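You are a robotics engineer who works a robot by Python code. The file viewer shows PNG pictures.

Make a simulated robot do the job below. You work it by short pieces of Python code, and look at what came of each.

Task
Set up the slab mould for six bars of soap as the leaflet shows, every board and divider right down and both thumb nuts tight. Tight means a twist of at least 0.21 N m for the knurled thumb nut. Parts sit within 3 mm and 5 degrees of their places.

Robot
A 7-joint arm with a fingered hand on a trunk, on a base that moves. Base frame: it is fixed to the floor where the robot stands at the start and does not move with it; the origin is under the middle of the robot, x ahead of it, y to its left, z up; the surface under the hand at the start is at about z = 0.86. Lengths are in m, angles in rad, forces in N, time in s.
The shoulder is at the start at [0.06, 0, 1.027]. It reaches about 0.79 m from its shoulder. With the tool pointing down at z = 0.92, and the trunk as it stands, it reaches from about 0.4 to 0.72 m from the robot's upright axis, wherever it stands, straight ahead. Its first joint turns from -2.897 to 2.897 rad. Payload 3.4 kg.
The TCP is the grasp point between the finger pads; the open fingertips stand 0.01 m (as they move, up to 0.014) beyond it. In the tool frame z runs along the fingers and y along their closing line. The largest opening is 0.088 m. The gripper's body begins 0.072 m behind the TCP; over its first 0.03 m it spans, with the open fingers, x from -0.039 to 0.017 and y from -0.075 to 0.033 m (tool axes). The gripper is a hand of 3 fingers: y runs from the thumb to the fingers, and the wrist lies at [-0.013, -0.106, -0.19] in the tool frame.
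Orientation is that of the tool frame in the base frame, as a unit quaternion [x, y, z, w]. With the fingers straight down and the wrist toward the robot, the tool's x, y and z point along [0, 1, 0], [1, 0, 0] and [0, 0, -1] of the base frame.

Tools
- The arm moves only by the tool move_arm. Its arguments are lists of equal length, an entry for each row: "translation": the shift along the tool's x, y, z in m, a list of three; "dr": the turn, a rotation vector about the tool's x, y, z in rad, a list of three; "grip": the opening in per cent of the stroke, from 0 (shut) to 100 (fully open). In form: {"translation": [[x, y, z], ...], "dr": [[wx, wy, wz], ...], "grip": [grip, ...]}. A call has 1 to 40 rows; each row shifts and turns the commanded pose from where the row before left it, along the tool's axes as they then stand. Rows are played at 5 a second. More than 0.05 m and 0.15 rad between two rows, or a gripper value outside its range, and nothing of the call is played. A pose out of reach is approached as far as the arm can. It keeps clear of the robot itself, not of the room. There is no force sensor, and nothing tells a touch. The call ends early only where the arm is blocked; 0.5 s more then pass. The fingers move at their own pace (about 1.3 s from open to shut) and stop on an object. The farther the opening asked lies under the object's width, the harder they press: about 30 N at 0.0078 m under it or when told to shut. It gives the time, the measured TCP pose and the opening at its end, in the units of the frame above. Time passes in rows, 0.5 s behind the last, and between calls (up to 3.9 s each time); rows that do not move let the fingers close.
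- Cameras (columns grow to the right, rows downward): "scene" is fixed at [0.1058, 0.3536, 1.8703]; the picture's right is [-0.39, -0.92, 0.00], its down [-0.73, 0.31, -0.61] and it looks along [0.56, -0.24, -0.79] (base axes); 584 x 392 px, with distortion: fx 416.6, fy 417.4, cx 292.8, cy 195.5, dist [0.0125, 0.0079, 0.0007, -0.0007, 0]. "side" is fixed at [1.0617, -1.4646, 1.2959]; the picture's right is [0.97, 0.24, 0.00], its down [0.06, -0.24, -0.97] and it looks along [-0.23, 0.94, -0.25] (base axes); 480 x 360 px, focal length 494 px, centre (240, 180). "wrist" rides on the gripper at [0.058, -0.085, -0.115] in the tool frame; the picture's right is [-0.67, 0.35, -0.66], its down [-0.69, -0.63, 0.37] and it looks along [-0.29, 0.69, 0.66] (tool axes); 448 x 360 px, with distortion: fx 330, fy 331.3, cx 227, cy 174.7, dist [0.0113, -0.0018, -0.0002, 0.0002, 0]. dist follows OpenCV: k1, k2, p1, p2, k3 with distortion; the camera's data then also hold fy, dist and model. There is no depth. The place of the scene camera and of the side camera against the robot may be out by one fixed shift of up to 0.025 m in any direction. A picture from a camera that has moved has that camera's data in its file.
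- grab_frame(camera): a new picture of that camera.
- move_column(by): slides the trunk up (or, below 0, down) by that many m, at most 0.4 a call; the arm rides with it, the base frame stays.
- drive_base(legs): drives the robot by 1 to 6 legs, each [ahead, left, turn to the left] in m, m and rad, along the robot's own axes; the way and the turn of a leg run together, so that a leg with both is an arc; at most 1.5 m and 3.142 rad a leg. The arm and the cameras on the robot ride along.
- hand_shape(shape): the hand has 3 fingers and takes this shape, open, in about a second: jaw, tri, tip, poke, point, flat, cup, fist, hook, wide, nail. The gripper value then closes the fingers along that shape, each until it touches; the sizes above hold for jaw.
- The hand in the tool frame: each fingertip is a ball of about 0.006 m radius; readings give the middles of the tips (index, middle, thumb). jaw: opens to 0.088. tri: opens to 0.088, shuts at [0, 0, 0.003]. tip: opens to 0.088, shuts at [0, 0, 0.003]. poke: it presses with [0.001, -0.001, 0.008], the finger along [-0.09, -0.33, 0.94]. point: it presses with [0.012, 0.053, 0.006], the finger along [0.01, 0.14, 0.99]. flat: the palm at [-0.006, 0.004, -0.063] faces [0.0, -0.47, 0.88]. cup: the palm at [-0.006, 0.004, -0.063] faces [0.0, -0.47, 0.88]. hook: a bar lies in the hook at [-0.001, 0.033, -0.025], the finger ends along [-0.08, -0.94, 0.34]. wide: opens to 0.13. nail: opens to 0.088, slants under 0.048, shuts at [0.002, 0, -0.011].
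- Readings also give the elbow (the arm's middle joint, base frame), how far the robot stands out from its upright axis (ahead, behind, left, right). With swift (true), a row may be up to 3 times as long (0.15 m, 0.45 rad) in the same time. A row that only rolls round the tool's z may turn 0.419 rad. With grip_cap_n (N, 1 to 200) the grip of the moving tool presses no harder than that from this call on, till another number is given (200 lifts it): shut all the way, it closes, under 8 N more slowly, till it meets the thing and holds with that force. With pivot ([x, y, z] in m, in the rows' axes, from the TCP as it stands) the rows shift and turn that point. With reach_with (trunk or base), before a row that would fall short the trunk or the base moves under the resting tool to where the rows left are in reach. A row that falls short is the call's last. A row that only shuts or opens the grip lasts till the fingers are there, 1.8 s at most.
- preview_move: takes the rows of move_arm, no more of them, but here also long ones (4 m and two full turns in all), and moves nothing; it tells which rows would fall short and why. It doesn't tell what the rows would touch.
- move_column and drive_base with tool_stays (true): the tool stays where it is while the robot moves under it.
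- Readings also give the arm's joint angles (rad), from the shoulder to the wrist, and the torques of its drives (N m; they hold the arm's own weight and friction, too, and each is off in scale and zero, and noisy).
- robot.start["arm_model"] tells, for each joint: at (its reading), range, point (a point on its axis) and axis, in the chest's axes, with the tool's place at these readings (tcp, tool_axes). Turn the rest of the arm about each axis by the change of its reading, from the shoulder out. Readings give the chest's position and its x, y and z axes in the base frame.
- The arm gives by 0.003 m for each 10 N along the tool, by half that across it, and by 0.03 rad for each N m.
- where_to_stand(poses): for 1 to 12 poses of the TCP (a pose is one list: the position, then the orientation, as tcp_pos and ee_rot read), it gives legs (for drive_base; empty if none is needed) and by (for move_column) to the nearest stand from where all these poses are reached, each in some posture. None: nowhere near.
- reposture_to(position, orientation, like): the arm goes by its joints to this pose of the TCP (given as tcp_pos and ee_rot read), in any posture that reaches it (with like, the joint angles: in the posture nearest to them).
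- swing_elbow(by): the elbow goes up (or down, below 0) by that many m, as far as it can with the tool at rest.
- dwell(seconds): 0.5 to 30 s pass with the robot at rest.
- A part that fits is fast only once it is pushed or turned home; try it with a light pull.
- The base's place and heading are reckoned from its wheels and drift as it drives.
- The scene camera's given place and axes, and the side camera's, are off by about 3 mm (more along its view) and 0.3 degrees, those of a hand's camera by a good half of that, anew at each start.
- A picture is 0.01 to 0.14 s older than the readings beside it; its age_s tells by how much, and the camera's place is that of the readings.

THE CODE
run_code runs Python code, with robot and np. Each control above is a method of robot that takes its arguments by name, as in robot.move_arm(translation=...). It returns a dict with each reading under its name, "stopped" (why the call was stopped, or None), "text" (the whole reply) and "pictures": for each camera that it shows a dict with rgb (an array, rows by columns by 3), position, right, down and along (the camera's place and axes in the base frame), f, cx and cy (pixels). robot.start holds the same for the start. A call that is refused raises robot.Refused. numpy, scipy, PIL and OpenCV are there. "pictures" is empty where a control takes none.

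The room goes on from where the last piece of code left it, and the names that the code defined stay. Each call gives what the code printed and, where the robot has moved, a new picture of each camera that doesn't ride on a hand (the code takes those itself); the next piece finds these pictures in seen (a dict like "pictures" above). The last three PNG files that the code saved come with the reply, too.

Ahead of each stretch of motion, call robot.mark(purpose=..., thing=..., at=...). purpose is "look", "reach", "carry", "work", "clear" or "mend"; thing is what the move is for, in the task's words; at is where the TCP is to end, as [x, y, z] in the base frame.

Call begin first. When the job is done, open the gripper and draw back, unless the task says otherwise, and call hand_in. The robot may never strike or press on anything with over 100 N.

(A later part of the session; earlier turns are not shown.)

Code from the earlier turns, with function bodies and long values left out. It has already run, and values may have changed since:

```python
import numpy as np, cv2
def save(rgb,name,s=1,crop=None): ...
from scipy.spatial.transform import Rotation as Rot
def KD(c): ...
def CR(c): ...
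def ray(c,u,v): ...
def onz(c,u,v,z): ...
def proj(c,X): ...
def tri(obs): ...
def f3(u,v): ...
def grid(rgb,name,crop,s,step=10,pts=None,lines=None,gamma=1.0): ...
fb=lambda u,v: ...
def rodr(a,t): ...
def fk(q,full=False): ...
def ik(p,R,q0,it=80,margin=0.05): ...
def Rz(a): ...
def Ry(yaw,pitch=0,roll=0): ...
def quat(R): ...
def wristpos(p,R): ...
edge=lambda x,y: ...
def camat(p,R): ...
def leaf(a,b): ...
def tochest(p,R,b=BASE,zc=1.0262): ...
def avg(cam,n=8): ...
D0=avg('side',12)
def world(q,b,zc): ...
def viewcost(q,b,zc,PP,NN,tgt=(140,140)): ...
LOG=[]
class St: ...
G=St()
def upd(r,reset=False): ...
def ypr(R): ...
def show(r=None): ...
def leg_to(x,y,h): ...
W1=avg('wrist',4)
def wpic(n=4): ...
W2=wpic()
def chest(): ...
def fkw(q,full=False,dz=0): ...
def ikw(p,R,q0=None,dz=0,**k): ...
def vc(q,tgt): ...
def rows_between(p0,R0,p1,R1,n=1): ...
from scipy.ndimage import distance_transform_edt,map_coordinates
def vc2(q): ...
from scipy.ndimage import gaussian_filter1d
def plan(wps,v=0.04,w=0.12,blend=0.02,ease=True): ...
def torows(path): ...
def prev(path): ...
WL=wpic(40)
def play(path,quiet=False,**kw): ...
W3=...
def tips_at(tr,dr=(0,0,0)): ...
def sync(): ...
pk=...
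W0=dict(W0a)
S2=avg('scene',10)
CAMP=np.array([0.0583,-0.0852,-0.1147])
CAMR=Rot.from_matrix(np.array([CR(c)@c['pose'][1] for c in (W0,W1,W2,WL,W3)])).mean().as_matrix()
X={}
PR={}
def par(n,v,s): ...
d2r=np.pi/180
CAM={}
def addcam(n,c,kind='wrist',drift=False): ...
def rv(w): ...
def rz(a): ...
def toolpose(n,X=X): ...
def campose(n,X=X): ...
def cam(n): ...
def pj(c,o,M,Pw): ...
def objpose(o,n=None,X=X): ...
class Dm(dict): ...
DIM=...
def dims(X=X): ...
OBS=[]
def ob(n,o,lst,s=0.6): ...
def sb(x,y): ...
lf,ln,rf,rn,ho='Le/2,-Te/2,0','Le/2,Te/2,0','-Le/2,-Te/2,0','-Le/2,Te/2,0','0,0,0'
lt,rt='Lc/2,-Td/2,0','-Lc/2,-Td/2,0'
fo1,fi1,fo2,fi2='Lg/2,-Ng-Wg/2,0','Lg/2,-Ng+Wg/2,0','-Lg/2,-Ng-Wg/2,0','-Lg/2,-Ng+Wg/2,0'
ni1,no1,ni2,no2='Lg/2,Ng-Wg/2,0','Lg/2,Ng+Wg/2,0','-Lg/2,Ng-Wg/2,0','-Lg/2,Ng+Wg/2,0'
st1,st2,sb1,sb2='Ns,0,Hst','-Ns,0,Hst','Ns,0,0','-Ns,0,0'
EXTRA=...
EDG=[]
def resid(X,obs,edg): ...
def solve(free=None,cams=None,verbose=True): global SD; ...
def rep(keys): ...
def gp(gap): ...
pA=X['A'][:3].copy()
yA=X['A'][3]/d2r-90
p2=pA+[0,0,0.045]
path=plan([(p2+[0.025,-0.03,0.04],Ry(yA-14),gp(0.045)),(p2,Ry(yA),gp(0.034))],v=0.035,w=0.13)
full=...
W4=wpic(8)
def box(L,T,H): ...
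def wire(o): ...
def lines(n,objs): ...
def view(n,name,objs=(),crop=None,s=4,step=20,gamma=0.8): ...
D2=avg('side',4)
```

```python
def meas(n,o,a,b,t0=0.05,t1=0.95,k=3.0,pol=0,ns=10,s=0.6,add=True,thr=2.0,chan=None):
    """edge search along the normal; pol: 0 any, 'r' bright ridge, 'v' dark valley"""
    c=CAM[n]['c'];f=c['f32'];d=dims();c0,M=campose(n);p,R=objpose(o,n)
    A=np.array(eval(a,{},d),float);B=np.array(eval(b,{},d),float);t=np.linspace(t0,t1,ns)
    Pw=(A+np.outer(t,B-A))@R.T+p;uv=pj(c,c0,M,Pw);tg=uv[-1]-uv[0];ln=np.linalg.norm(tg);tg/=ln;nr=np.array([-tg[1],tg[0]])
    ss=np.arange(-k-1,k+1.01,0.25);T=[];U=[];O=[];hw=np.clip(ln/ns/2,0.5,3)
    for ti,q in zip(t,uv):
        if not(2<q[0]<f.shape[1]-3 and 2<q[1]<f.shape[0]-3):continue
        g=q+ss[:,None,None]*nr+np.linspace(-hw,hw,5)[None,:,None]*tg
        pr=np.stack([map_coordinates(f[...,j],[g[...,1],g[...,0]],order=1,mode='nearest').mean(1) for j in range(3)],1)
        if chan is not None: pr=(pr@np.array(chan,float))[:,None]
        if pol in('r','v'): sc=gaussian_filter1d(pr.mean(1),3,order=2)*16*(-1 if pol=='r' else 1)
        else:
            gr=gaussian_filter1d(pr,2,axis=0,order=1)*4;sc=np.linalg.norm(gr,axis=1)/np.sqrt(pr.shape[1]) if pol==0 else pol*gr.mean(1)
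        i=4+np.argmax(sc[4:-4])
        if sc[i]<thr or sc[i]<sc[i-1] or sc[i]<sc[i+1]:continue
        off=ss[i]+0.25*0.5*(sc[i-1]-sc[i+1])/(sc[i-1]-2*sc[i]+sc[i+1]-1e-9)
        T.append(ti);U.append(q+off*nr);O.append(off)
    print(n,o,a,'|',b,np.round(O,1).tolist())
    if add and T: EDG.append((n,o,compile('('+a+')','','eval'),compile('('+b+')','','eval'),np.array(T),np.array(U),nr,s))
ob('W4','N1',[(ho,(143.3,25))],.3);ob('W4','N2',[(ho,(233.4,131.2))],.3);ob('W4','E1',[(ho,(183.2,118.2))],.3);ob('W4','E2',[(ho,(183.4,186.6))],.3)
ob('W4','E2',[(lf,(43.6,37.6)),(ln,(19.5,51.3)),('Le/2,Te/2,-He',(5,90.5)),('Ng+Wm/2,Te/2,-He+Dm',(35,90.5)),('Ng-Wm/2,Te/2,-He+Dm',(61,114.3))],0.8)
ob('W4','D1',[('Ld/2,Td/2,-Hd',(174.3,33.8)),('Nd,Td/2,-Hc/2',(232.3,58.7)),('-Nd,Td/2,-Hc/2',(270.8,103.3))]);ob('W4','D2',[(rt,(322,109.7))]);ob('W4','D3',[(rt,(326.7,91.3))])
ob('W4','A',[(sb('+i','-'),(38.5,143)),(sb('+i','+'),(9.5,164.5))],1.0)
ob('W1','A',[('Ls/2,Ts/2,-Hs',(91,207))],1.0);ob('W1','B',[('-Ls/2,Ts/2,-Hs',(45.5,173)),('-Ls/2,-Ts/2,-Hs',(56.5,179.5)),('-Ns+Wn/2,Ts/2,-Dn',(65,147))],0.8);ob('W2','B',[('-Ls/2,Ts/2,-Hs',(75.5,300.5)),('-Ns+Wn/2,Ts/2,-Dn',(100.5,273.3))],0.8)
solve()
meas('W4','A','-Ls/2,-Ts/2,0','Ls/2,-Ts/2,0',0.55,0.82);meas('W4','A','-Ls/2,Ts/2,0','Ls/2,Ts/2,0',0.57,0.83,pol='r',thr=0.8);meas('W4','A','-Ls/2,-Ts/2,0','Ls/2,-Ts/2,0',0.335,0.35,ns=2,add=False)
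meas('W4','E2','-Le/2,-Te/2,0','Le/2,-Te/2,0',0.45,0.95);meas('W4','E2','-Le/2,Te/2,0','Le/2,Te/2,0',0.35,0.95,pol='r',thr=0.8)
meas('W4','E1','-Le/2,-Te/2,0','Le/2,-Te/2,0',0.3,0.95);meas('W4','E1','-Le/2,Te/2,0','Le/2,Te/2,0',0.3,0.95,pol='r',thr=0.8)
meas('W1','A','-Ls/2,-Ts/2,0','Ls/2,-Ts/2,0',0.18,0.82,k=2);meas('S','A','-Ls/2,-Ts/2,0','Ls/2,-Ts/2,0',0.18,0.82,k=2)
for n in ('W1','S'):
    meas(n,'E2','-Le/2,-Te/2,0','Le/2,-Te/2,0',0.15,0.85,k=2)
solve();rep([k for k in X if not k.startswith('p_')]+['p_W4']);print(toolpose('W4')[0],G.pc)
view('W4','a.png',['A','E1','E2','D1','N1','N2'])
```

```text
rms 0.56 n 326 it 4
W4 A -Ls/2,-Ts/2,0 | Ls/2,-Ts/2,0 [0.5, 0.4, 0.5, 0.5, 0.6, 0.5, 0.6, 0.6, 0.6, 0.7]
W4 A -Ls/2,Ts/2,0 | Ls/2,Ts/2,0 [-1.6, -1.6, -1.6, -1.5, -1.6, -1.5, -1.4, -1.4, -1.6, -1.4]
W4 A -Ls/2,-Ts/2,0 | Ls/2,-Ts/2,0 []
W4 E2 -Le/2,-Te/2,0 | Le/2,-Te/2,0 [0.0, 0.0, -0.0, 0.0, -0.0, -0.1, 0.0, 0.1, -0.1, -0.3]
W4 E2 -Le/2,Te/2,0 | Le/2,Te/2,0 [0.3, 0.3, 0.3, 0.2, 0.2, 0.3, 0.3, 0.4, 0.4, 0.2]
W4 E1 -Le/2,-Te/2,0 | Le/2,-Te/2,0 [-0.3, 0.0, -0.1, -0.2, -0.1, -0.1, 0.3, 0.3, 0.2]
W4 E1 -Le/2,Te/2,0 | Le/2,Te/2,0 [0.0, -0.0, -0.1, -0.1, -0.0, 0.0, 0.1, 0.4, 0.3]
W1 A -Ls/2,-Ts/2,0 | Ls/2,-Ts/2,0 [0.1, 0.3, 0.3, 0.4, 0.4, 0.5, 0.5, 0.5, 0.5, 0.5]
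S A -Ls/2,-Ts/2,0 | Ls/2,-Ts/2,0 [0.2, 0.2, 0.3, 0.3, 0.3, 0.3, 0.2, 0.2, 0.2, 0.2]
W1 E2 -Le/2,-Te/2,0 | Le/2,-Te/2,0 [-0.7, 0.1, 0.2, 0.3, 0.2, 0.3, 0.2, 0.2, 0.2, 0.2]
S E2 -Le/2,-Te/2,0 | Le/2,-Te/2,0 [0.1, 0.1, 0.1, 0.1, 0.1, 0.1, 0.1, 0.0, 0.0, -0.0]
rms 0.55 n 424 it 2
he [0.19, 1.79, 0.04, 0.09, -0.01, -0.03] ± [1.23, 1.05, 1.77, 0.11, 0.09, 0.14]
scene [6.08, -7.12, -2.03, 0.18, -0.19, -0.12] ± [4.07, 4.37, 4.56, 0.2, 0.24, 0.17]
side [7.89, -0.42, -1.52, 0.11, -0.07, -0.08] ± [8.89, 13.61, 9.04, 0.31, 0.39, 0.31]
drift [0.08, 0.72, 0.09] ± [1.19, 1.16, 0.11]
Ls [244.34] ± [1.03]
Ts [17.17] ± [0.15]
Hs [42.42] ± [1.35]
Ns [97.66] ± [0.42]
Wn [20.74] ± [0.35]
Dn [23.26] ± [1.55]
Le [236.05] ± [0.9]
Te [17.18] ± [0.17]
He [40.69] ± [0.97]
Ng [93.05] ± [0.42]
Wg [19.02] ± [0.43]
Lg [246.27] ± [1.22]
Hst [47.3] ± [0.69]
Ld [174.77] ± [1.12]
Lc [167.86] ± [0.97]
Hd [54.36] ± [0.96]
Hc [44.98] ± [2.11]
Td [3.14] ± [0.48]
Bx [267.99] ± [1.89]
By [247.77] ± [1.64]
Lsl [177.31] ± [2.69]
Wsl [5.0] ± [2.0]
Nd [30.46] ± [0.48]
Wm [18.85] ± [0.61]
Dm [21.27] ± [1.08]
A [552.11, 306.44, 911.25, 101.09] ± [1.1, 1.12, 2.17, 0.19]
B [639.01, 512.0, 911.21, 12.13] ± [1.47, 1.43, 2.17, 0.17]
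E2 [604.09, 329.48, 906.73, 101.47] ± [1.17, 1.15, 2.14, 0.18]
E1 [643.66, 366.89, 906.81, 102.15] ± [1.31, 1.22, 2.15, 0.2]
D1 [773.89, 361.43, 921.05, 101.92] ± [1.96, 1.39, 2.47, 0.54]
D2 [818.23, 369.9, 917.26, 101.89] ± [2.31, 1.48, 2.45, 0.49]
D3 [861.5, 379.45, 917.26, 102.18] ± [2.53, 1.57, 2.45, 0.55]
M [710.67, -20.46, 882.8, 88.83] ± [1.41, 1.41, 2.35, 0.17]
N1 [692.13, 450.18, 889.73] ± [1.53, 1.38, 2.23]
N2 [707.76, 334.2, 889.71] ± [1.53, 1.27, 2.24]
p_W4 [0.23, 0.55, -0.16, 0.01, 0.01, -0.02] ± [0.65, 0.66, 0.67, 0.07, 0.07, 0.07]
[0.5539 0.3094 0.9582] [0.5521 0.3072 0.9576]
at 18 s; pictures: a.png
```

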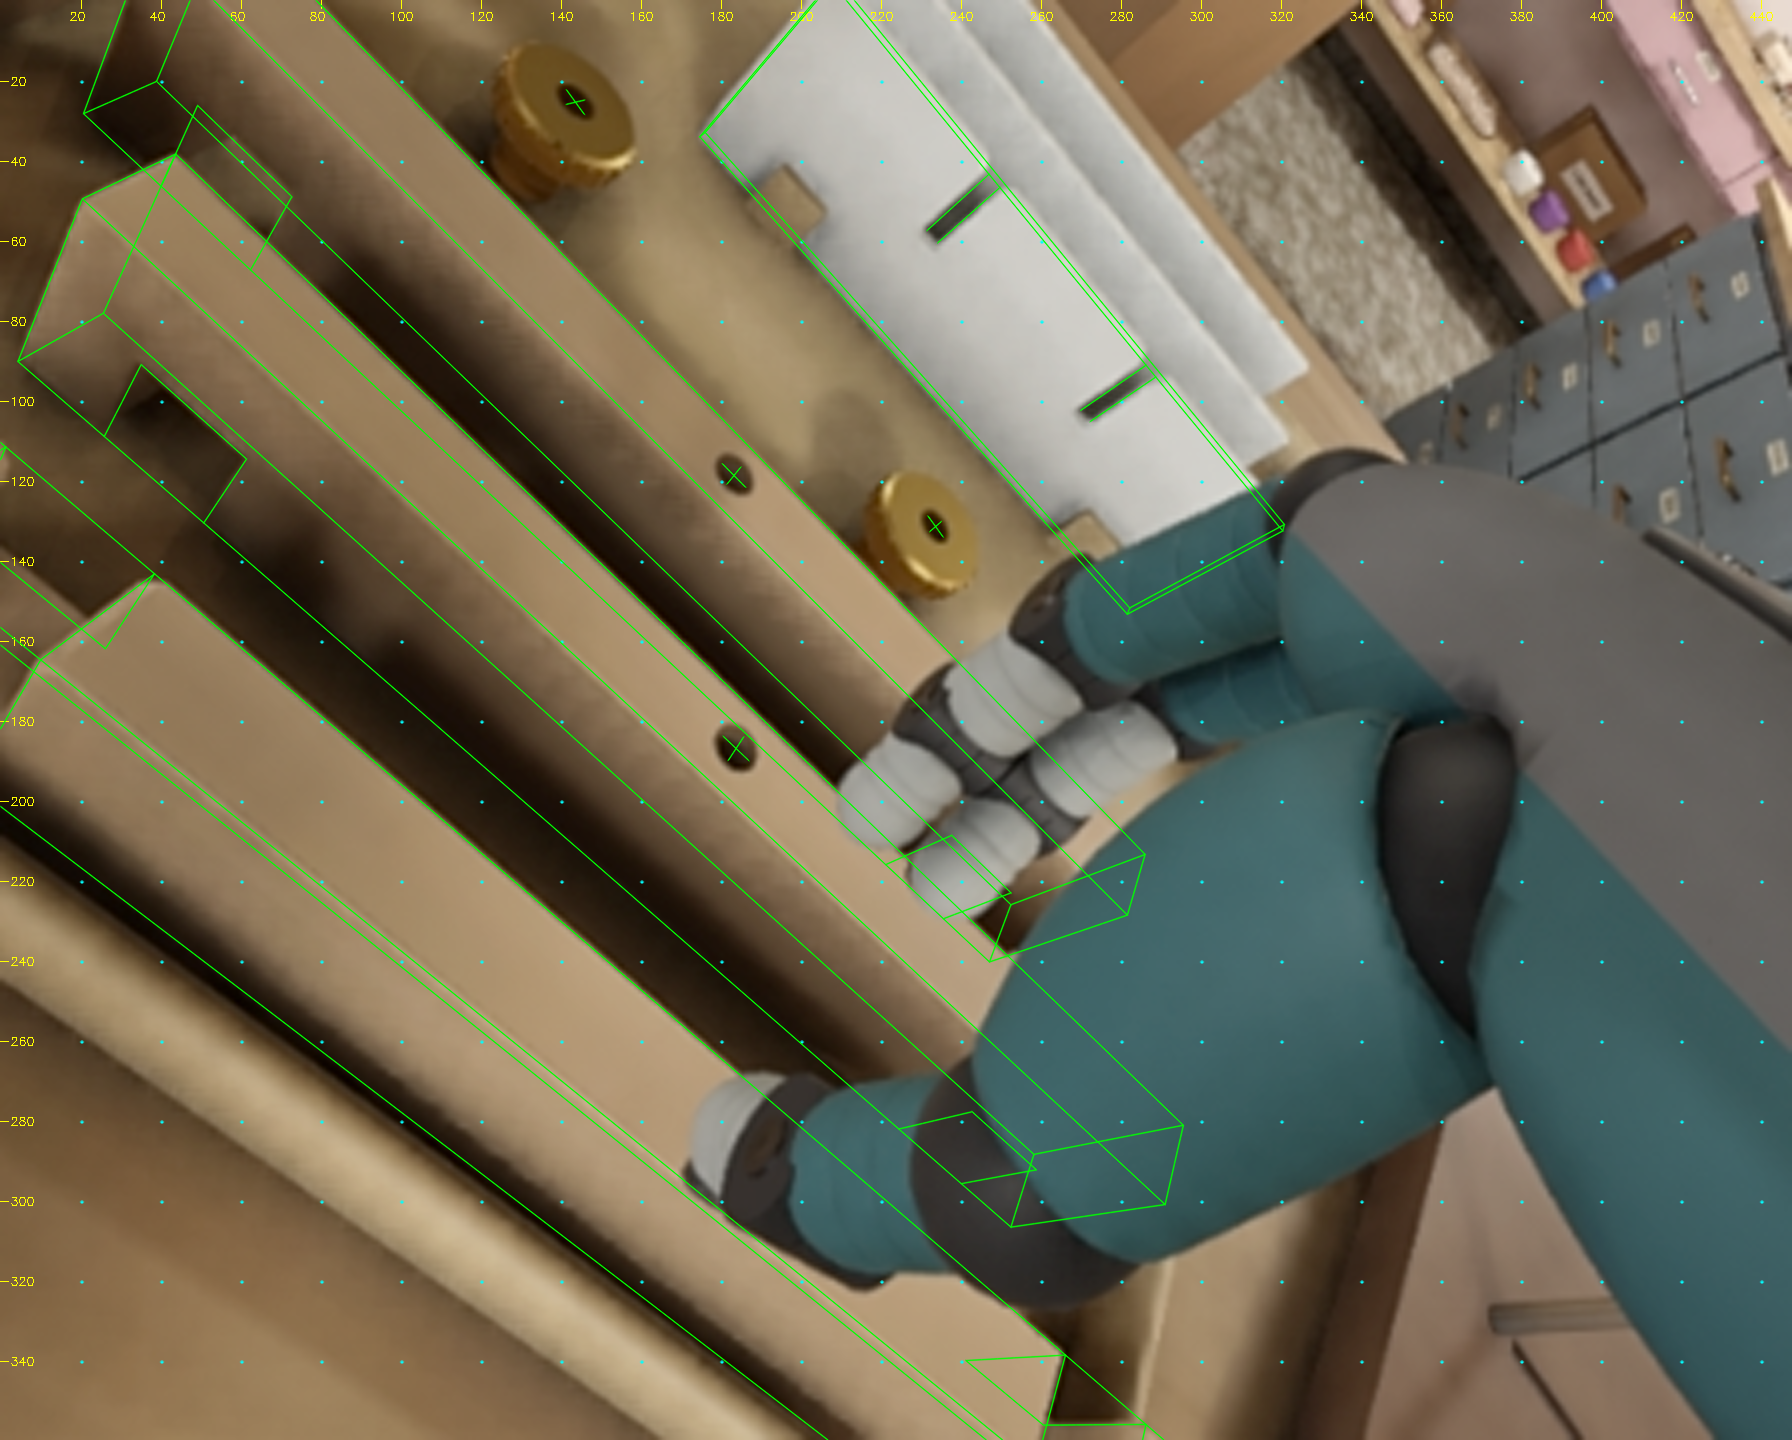

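```python
def tipuv(ft):
    h=X['he'];return pj(W0,CAMP+h[:3],CAMR@rv(h[3:]).T,np.array(ft))
print(tipuv(G.r['fingertips']),tipuv(robot.start['fingertips']))
def offs(n):
    p,R=toolpose(n);return p-G.pc,Rot.from_matrix(R@G.Rc.T).as_rotvec()
dp,dw=offs('W4');print(dp,np.degrees(dw))
pg=X['A'][:3]+[0,0,-0.010]-dp*0.7;Rg=rv(-dw*0.5)@Ry(X['A'][3]/d2r-90)
robot.mark(purpose='reach',thing='side board',at=pg.tolist())
play(plan([(pg+[0,0,0.025],Rg,gp(0.032)),(pg,Rg,gp(0.032),0.012)],v=0.02))
W5=wpic(8);addcam('W5',W5);view('W5','a.png',['A','E1','E2','D1','N1','N2']);view('W5','b.png',crop=(0,0,330,330),s=4.5,step=10)
```

```text
[[218.8051 197.8286]
 [236.3604 218.1893]
 [186.9309 284.2504]] [[236.5124 166.8905]
 [253.744  185.0896]
 [154.5736 349.2755]]
[0.0018 0.0022 0.0006] [-0.0928 -0.1431 -0.1561]
t 19.7 stop None tcp [0.5536 0.3062 0.9184] err mm [ 2.7385  1.3122 17.5925] ZYX [11.1155 -2.7169  0.3057] roterr deg [ 0.7785 -2.6781 -0.0481] gap 0.034
  q [ 0.716  0.717  1.293  2.443 -1.981  0.918  2.04 ] tau [-0.73, 2.48, -6.53, 7.53, 4.16, -2.29, -0.36] chest [0.1928, 0.0788, 1.114] elbow [0.4261, 0.0362, 1.3051]
at 20 s; pictures: scene, side, a.png, b.png
```

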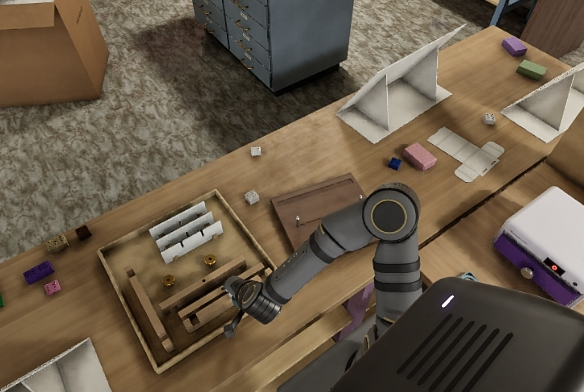

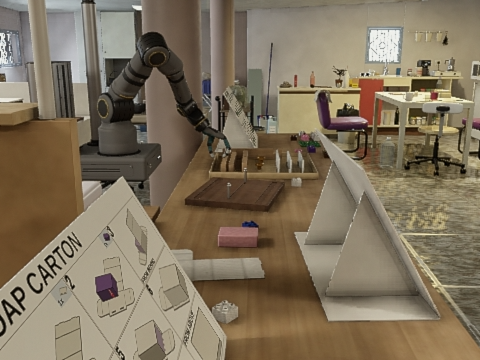

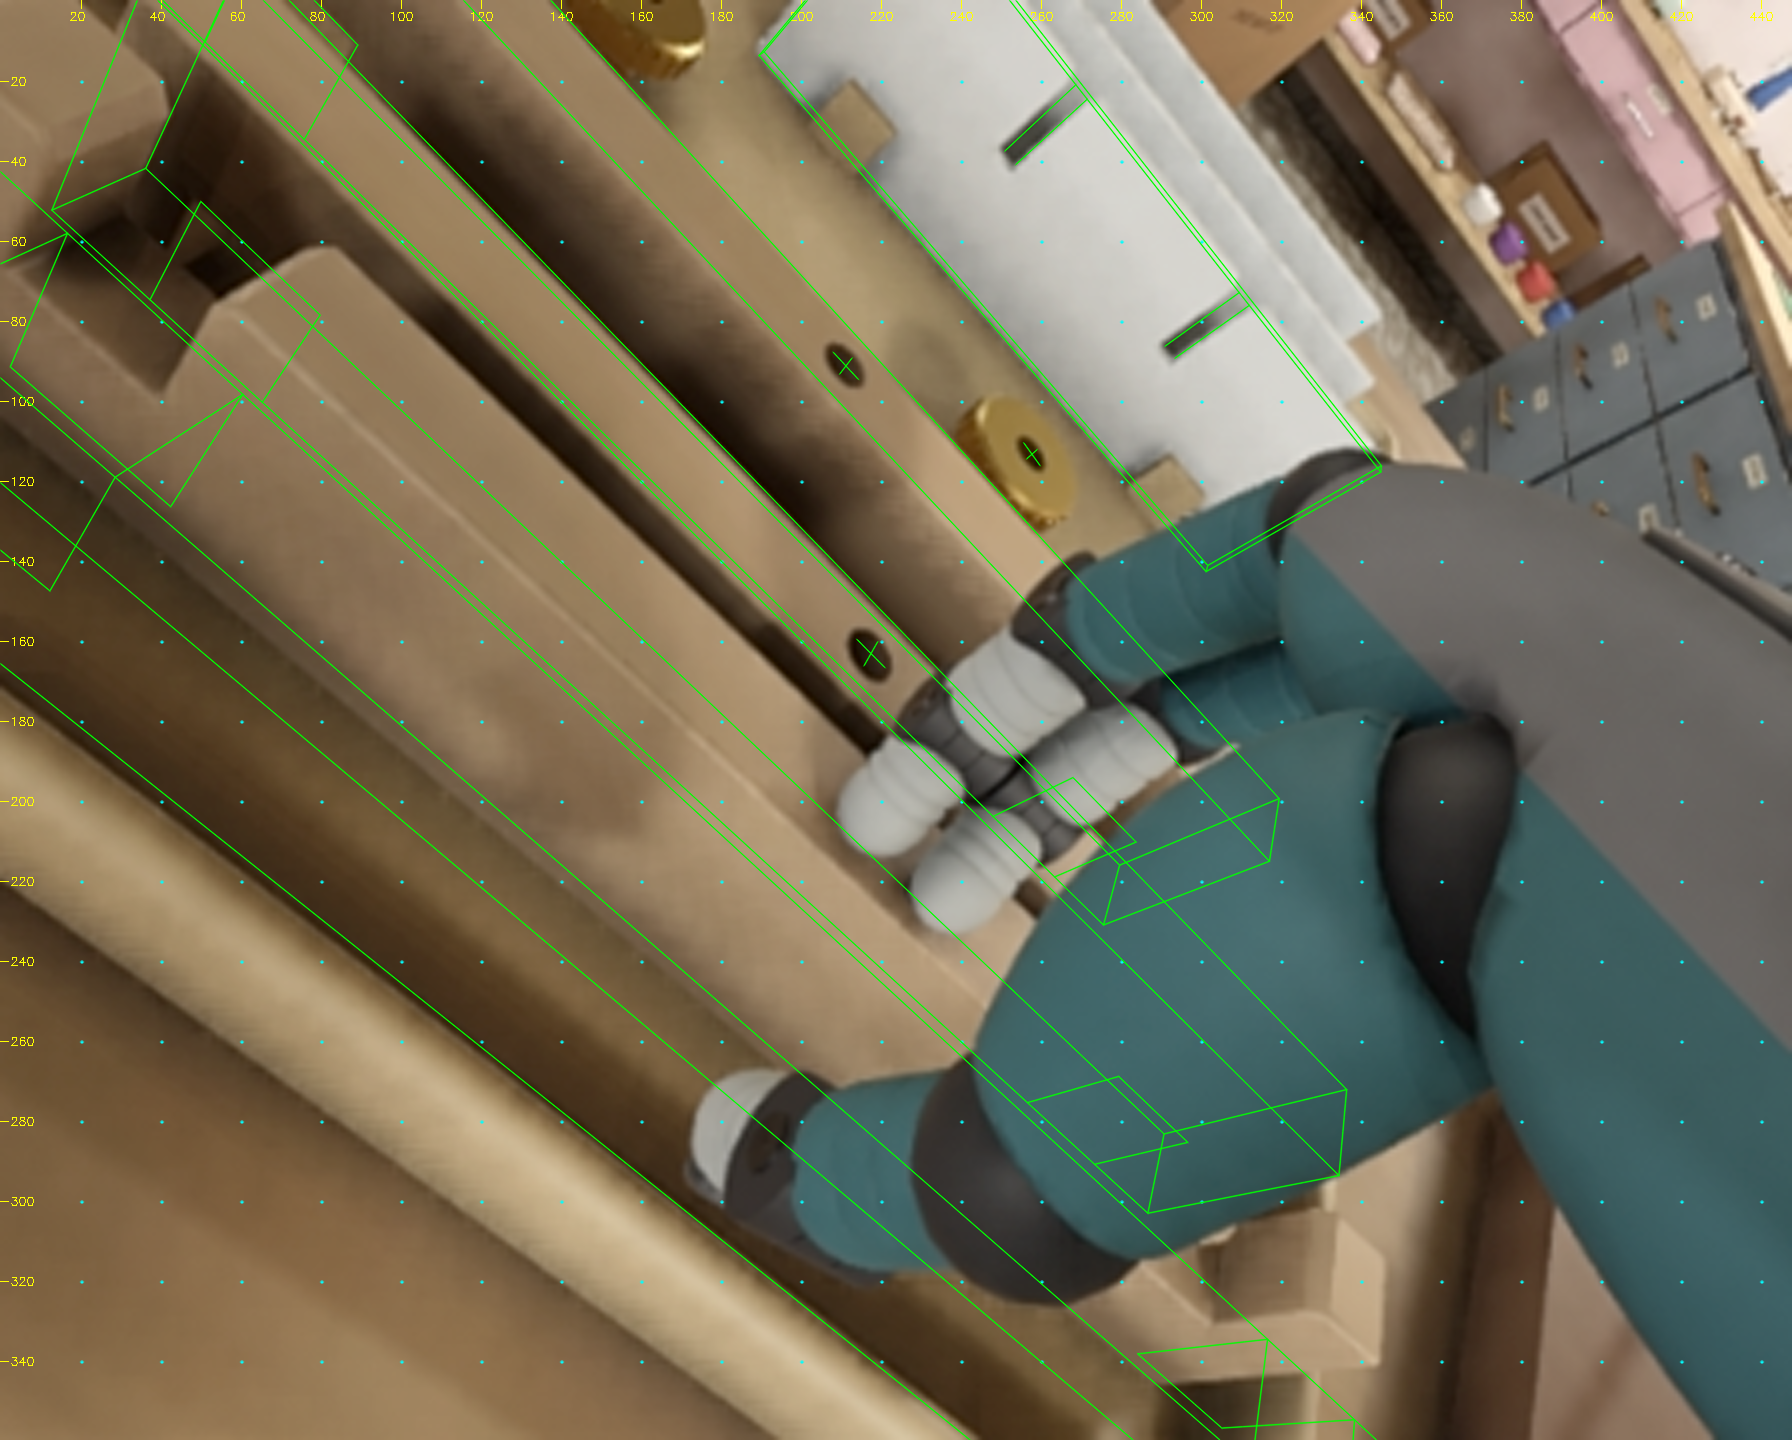

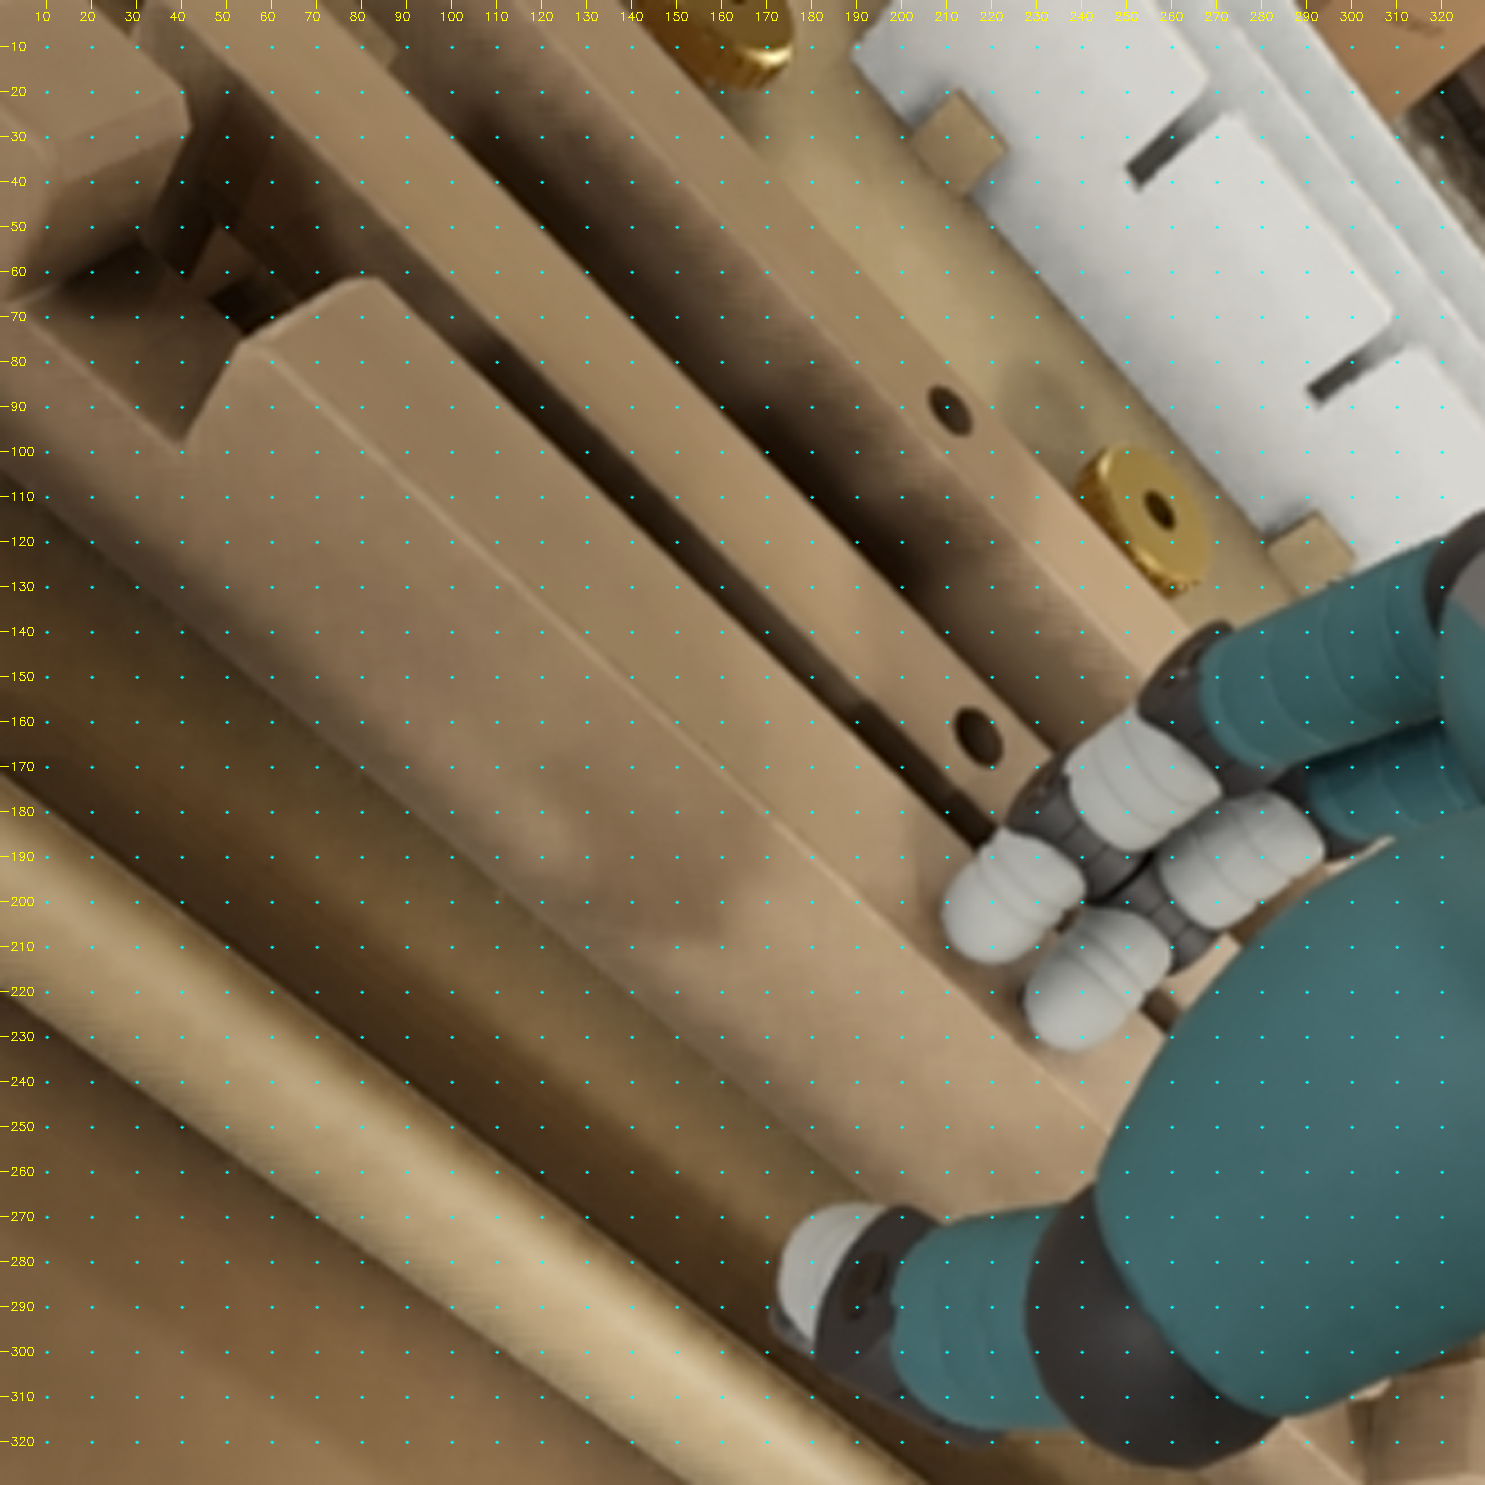

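```python
sv=(G.pc.copy(),G.Rc.copy(),G.grip)
G.pc,G.Rc,G.grip=p2.copy(),Ry(yA),gp(0.034)
pth=plan([(pg+[0,0,0.025],Rg,gp(0.032)),(pg,Rg,gp(0.032),0.012)],v=0.02);rw=torows(pth)
for a,b,c in zip(rw['translation'],rw['dr'],rw['grip']): print(np.round(a,4),np.round(b,4),round(c,2))
G.pc,G.Rc,G.grip=sv
print(G.r['text'])
def wrench(dtau):
    p,R,pts,axs=fkw(G.q,True);J=np.r_[np.cross(axs,p-pts).T,axs.T];return -np.linalg.lstsq(J.T,dtau,rcond=None)[0]
print(wrench(np.array(LOG[-1]['joint torques'])-np.array(LOG[-2]['joint torques'])))
par('A2',[0.573,0.31,0.911,101*d2r,0,0],[0.05]*3+[0.3]*3)
ob('W5','E2',[(ho,(217.2,163.5))],.3);ob('W5','E1',[(ho,(210.9,91))],.3);ob('W5','N2',[(ho,(257.4,113))],.3);ob('W5','D1',[('Ld/2,Td/2,-Hd',(188.8,12.5)),('Nd,Td/2,-Hc/2',(251.3,39.5)),('-Nd,Td/2,-Hc/2',(291.5,88))])
ob('W5','A2',[(sb('+i','-'),(81.5,59)),(sb('+i','+'),(55,75)),('Ns-Wn/2,Ts/2,-Dn',(39.5,99.5)),('Ns+Wn/2,Ts/2,-Dn',(1,67)),('-Ls/2,-Ts/2,0',(346,316)),('-Ls/2,Ts/2,0',(344.5,341))],1.2)
solve(['A2','p_W5'],['W5']);rep(['A','A2','p_W5'])
S3=avg('scene',4);addcam('S3',S3,'scene');view('S3','a.png',['A2'],crop=(140,240,300,370),s=9,step=10);view('W5','b.png',['A2'])
```

```text
[-0.0003 -0.0003  0.0049] [ 0.0002  0.0002 -0.    ] 38.28
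[-0.0009 -0.0007  0.0141] [ 0.0005  0.0005 -0.    ] 37.24
[-0.0006 -0.0005  0.0143] [ 0.0004  0.0004 -0.    ] 36.36
[-0.0002 -0.0002  0.0117] [0. 0. 0.] 36.36
[-0.      0.      0.0087] [0. 0. 0.] 36.36
[-0.     0.     0.003] [0. 0. 0.] 36.36
time: 19.7
tcp_pos: [0.5536, 0.3062, 0.9184]
ee_rot: [0.635, 0.772, 0.02, 0.013]
finger_gap: 0.034
shape: jaw
fingertips: [[0.0053, 0.0211, 0.0021], [-0.0088, 0.0199, 0.0018], [0.0, -0.023, 0.0024]]
joint angles: [0.716, 0.717, 1.293, 2.443, -1.981, 0.918, 2.04]
joint torques: [-0.73, 2.48, -6.53, 7.53, 4.16, -2.29, -0.36]
elbow: [0.4261, 0.0362, 1.3051]
joints allow a turn about the tool's z of: [3.316, -6.283]
trunk travel left (down, up): [-0.588, 0.002]
robot x, y, heading: [0.197, 0.0801, 0.218]
stands out: [0.45, 0.269, 0.266, 0.274]
chest position: [0.1928, 0.0788, 1.114]
chest axes: [[0.9765, 0.2156, 0.0029], [-0.2156, 0.9765, 0.0006], [-0.0027, -0.0012, 1.0]]
[ 7.0004  3.0214 38.716   0.458  -0.0325 -0.0159]
rms 0.82 n 24 it 7
A [552.11, 306.44, 911.25, 101.09] ± [0.0, 0.0, 0.0, 0.0]
A2 [576.47, 320.78, 910.86, 101.49, -3.15, 0.21] ± [0.94, 0.97, 1.08, 0.66, 2.03, 0.7]
p_W5 [0.41, 0.13, -0.13, -0.02, -0.02, -0.04] ± [0.5, 0.16, 0.39, 0.08, 0.07, 0.07]
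at 20 s; pictures: a.png, b.png
```

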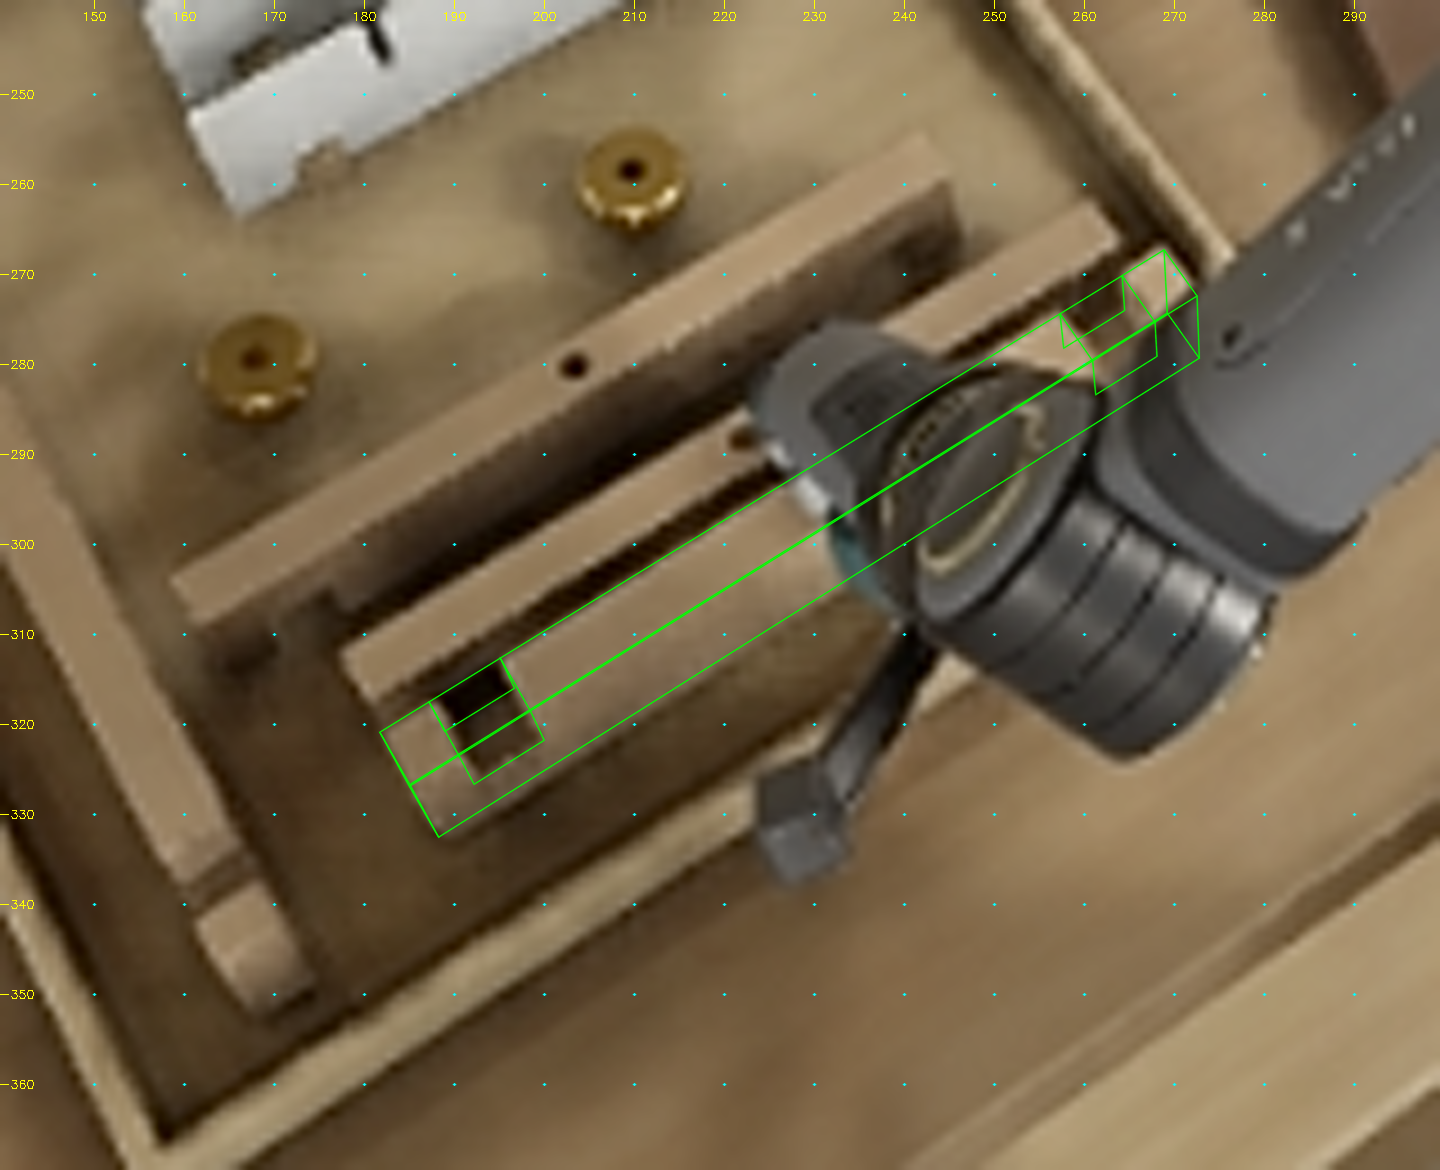

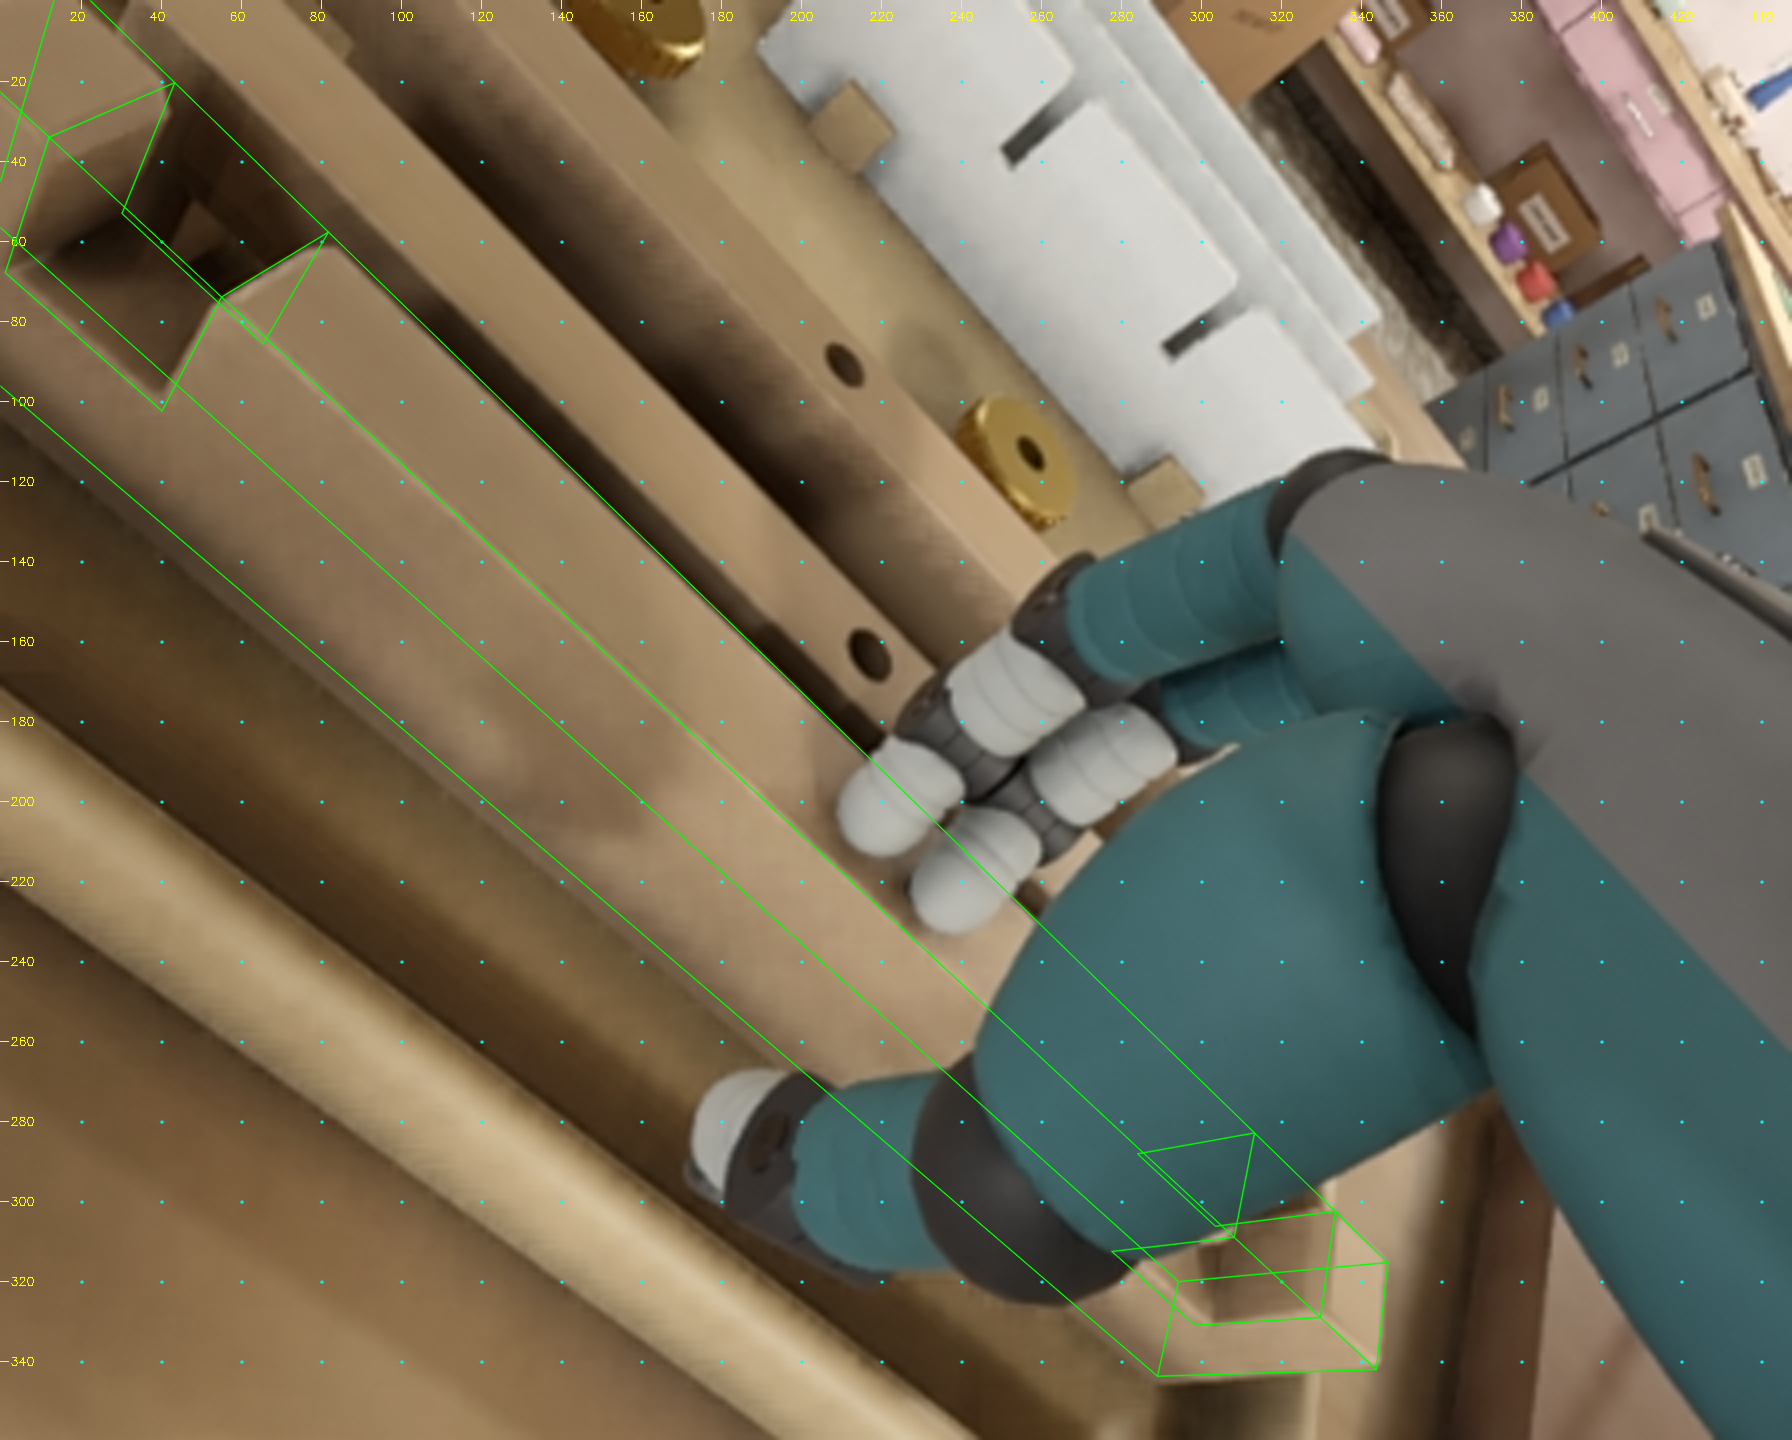

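```python
pA=X['A2'][:3].copy();yA=X['A2'][3]/d2r-90;dA=Ry(yA)[:,1]
up=G.pc.copy();up[2]=0.930
ph=pA-0.002*dA+[0,0,0.019]-dp*0.6;Rh=Ry(yA)
robot.mark(purpose='mend',thing='side board',at=ph.tolist())
play(plan([(up,G.Rc,None,0.012),(ph,Rh,gp(0.025),0.012)],v=0.012,blend=0.004))
print(G.r['fingertips'])
W6=wpic(8);addcam('W6',W6);view('W6','a.png',['A2','E1','E2','N2']);view('W6','b.png',s=4,step=10)
```

```text
t 21.6 stop None tcp [0.5714 0.3181 0.9315] err mm [-2.039  -0.958   2.0181] ZYX [11.6067  0.0724  0.0888] roterr deg [0.0725 0.0887 0.1129] gap 0.0235
  q [ 0.717  0.705  1.318  2.342 -1.824  0.871  1.869] tau [-0.5, -4.69, 2.64, -3.73, -0.29, 0.1, 0.1] chest [0.196, 0.0808, 1.1137] elbow [0.4233, 0.0367, 1.3058]
[[0.0053, 0.0166, 0.0032], [-0.0098, 0.0175, 0.0031], [-0.0002, -0.0181, 0.0033]]
at 22 s; pictures: scene, side, a.png, b.png
```

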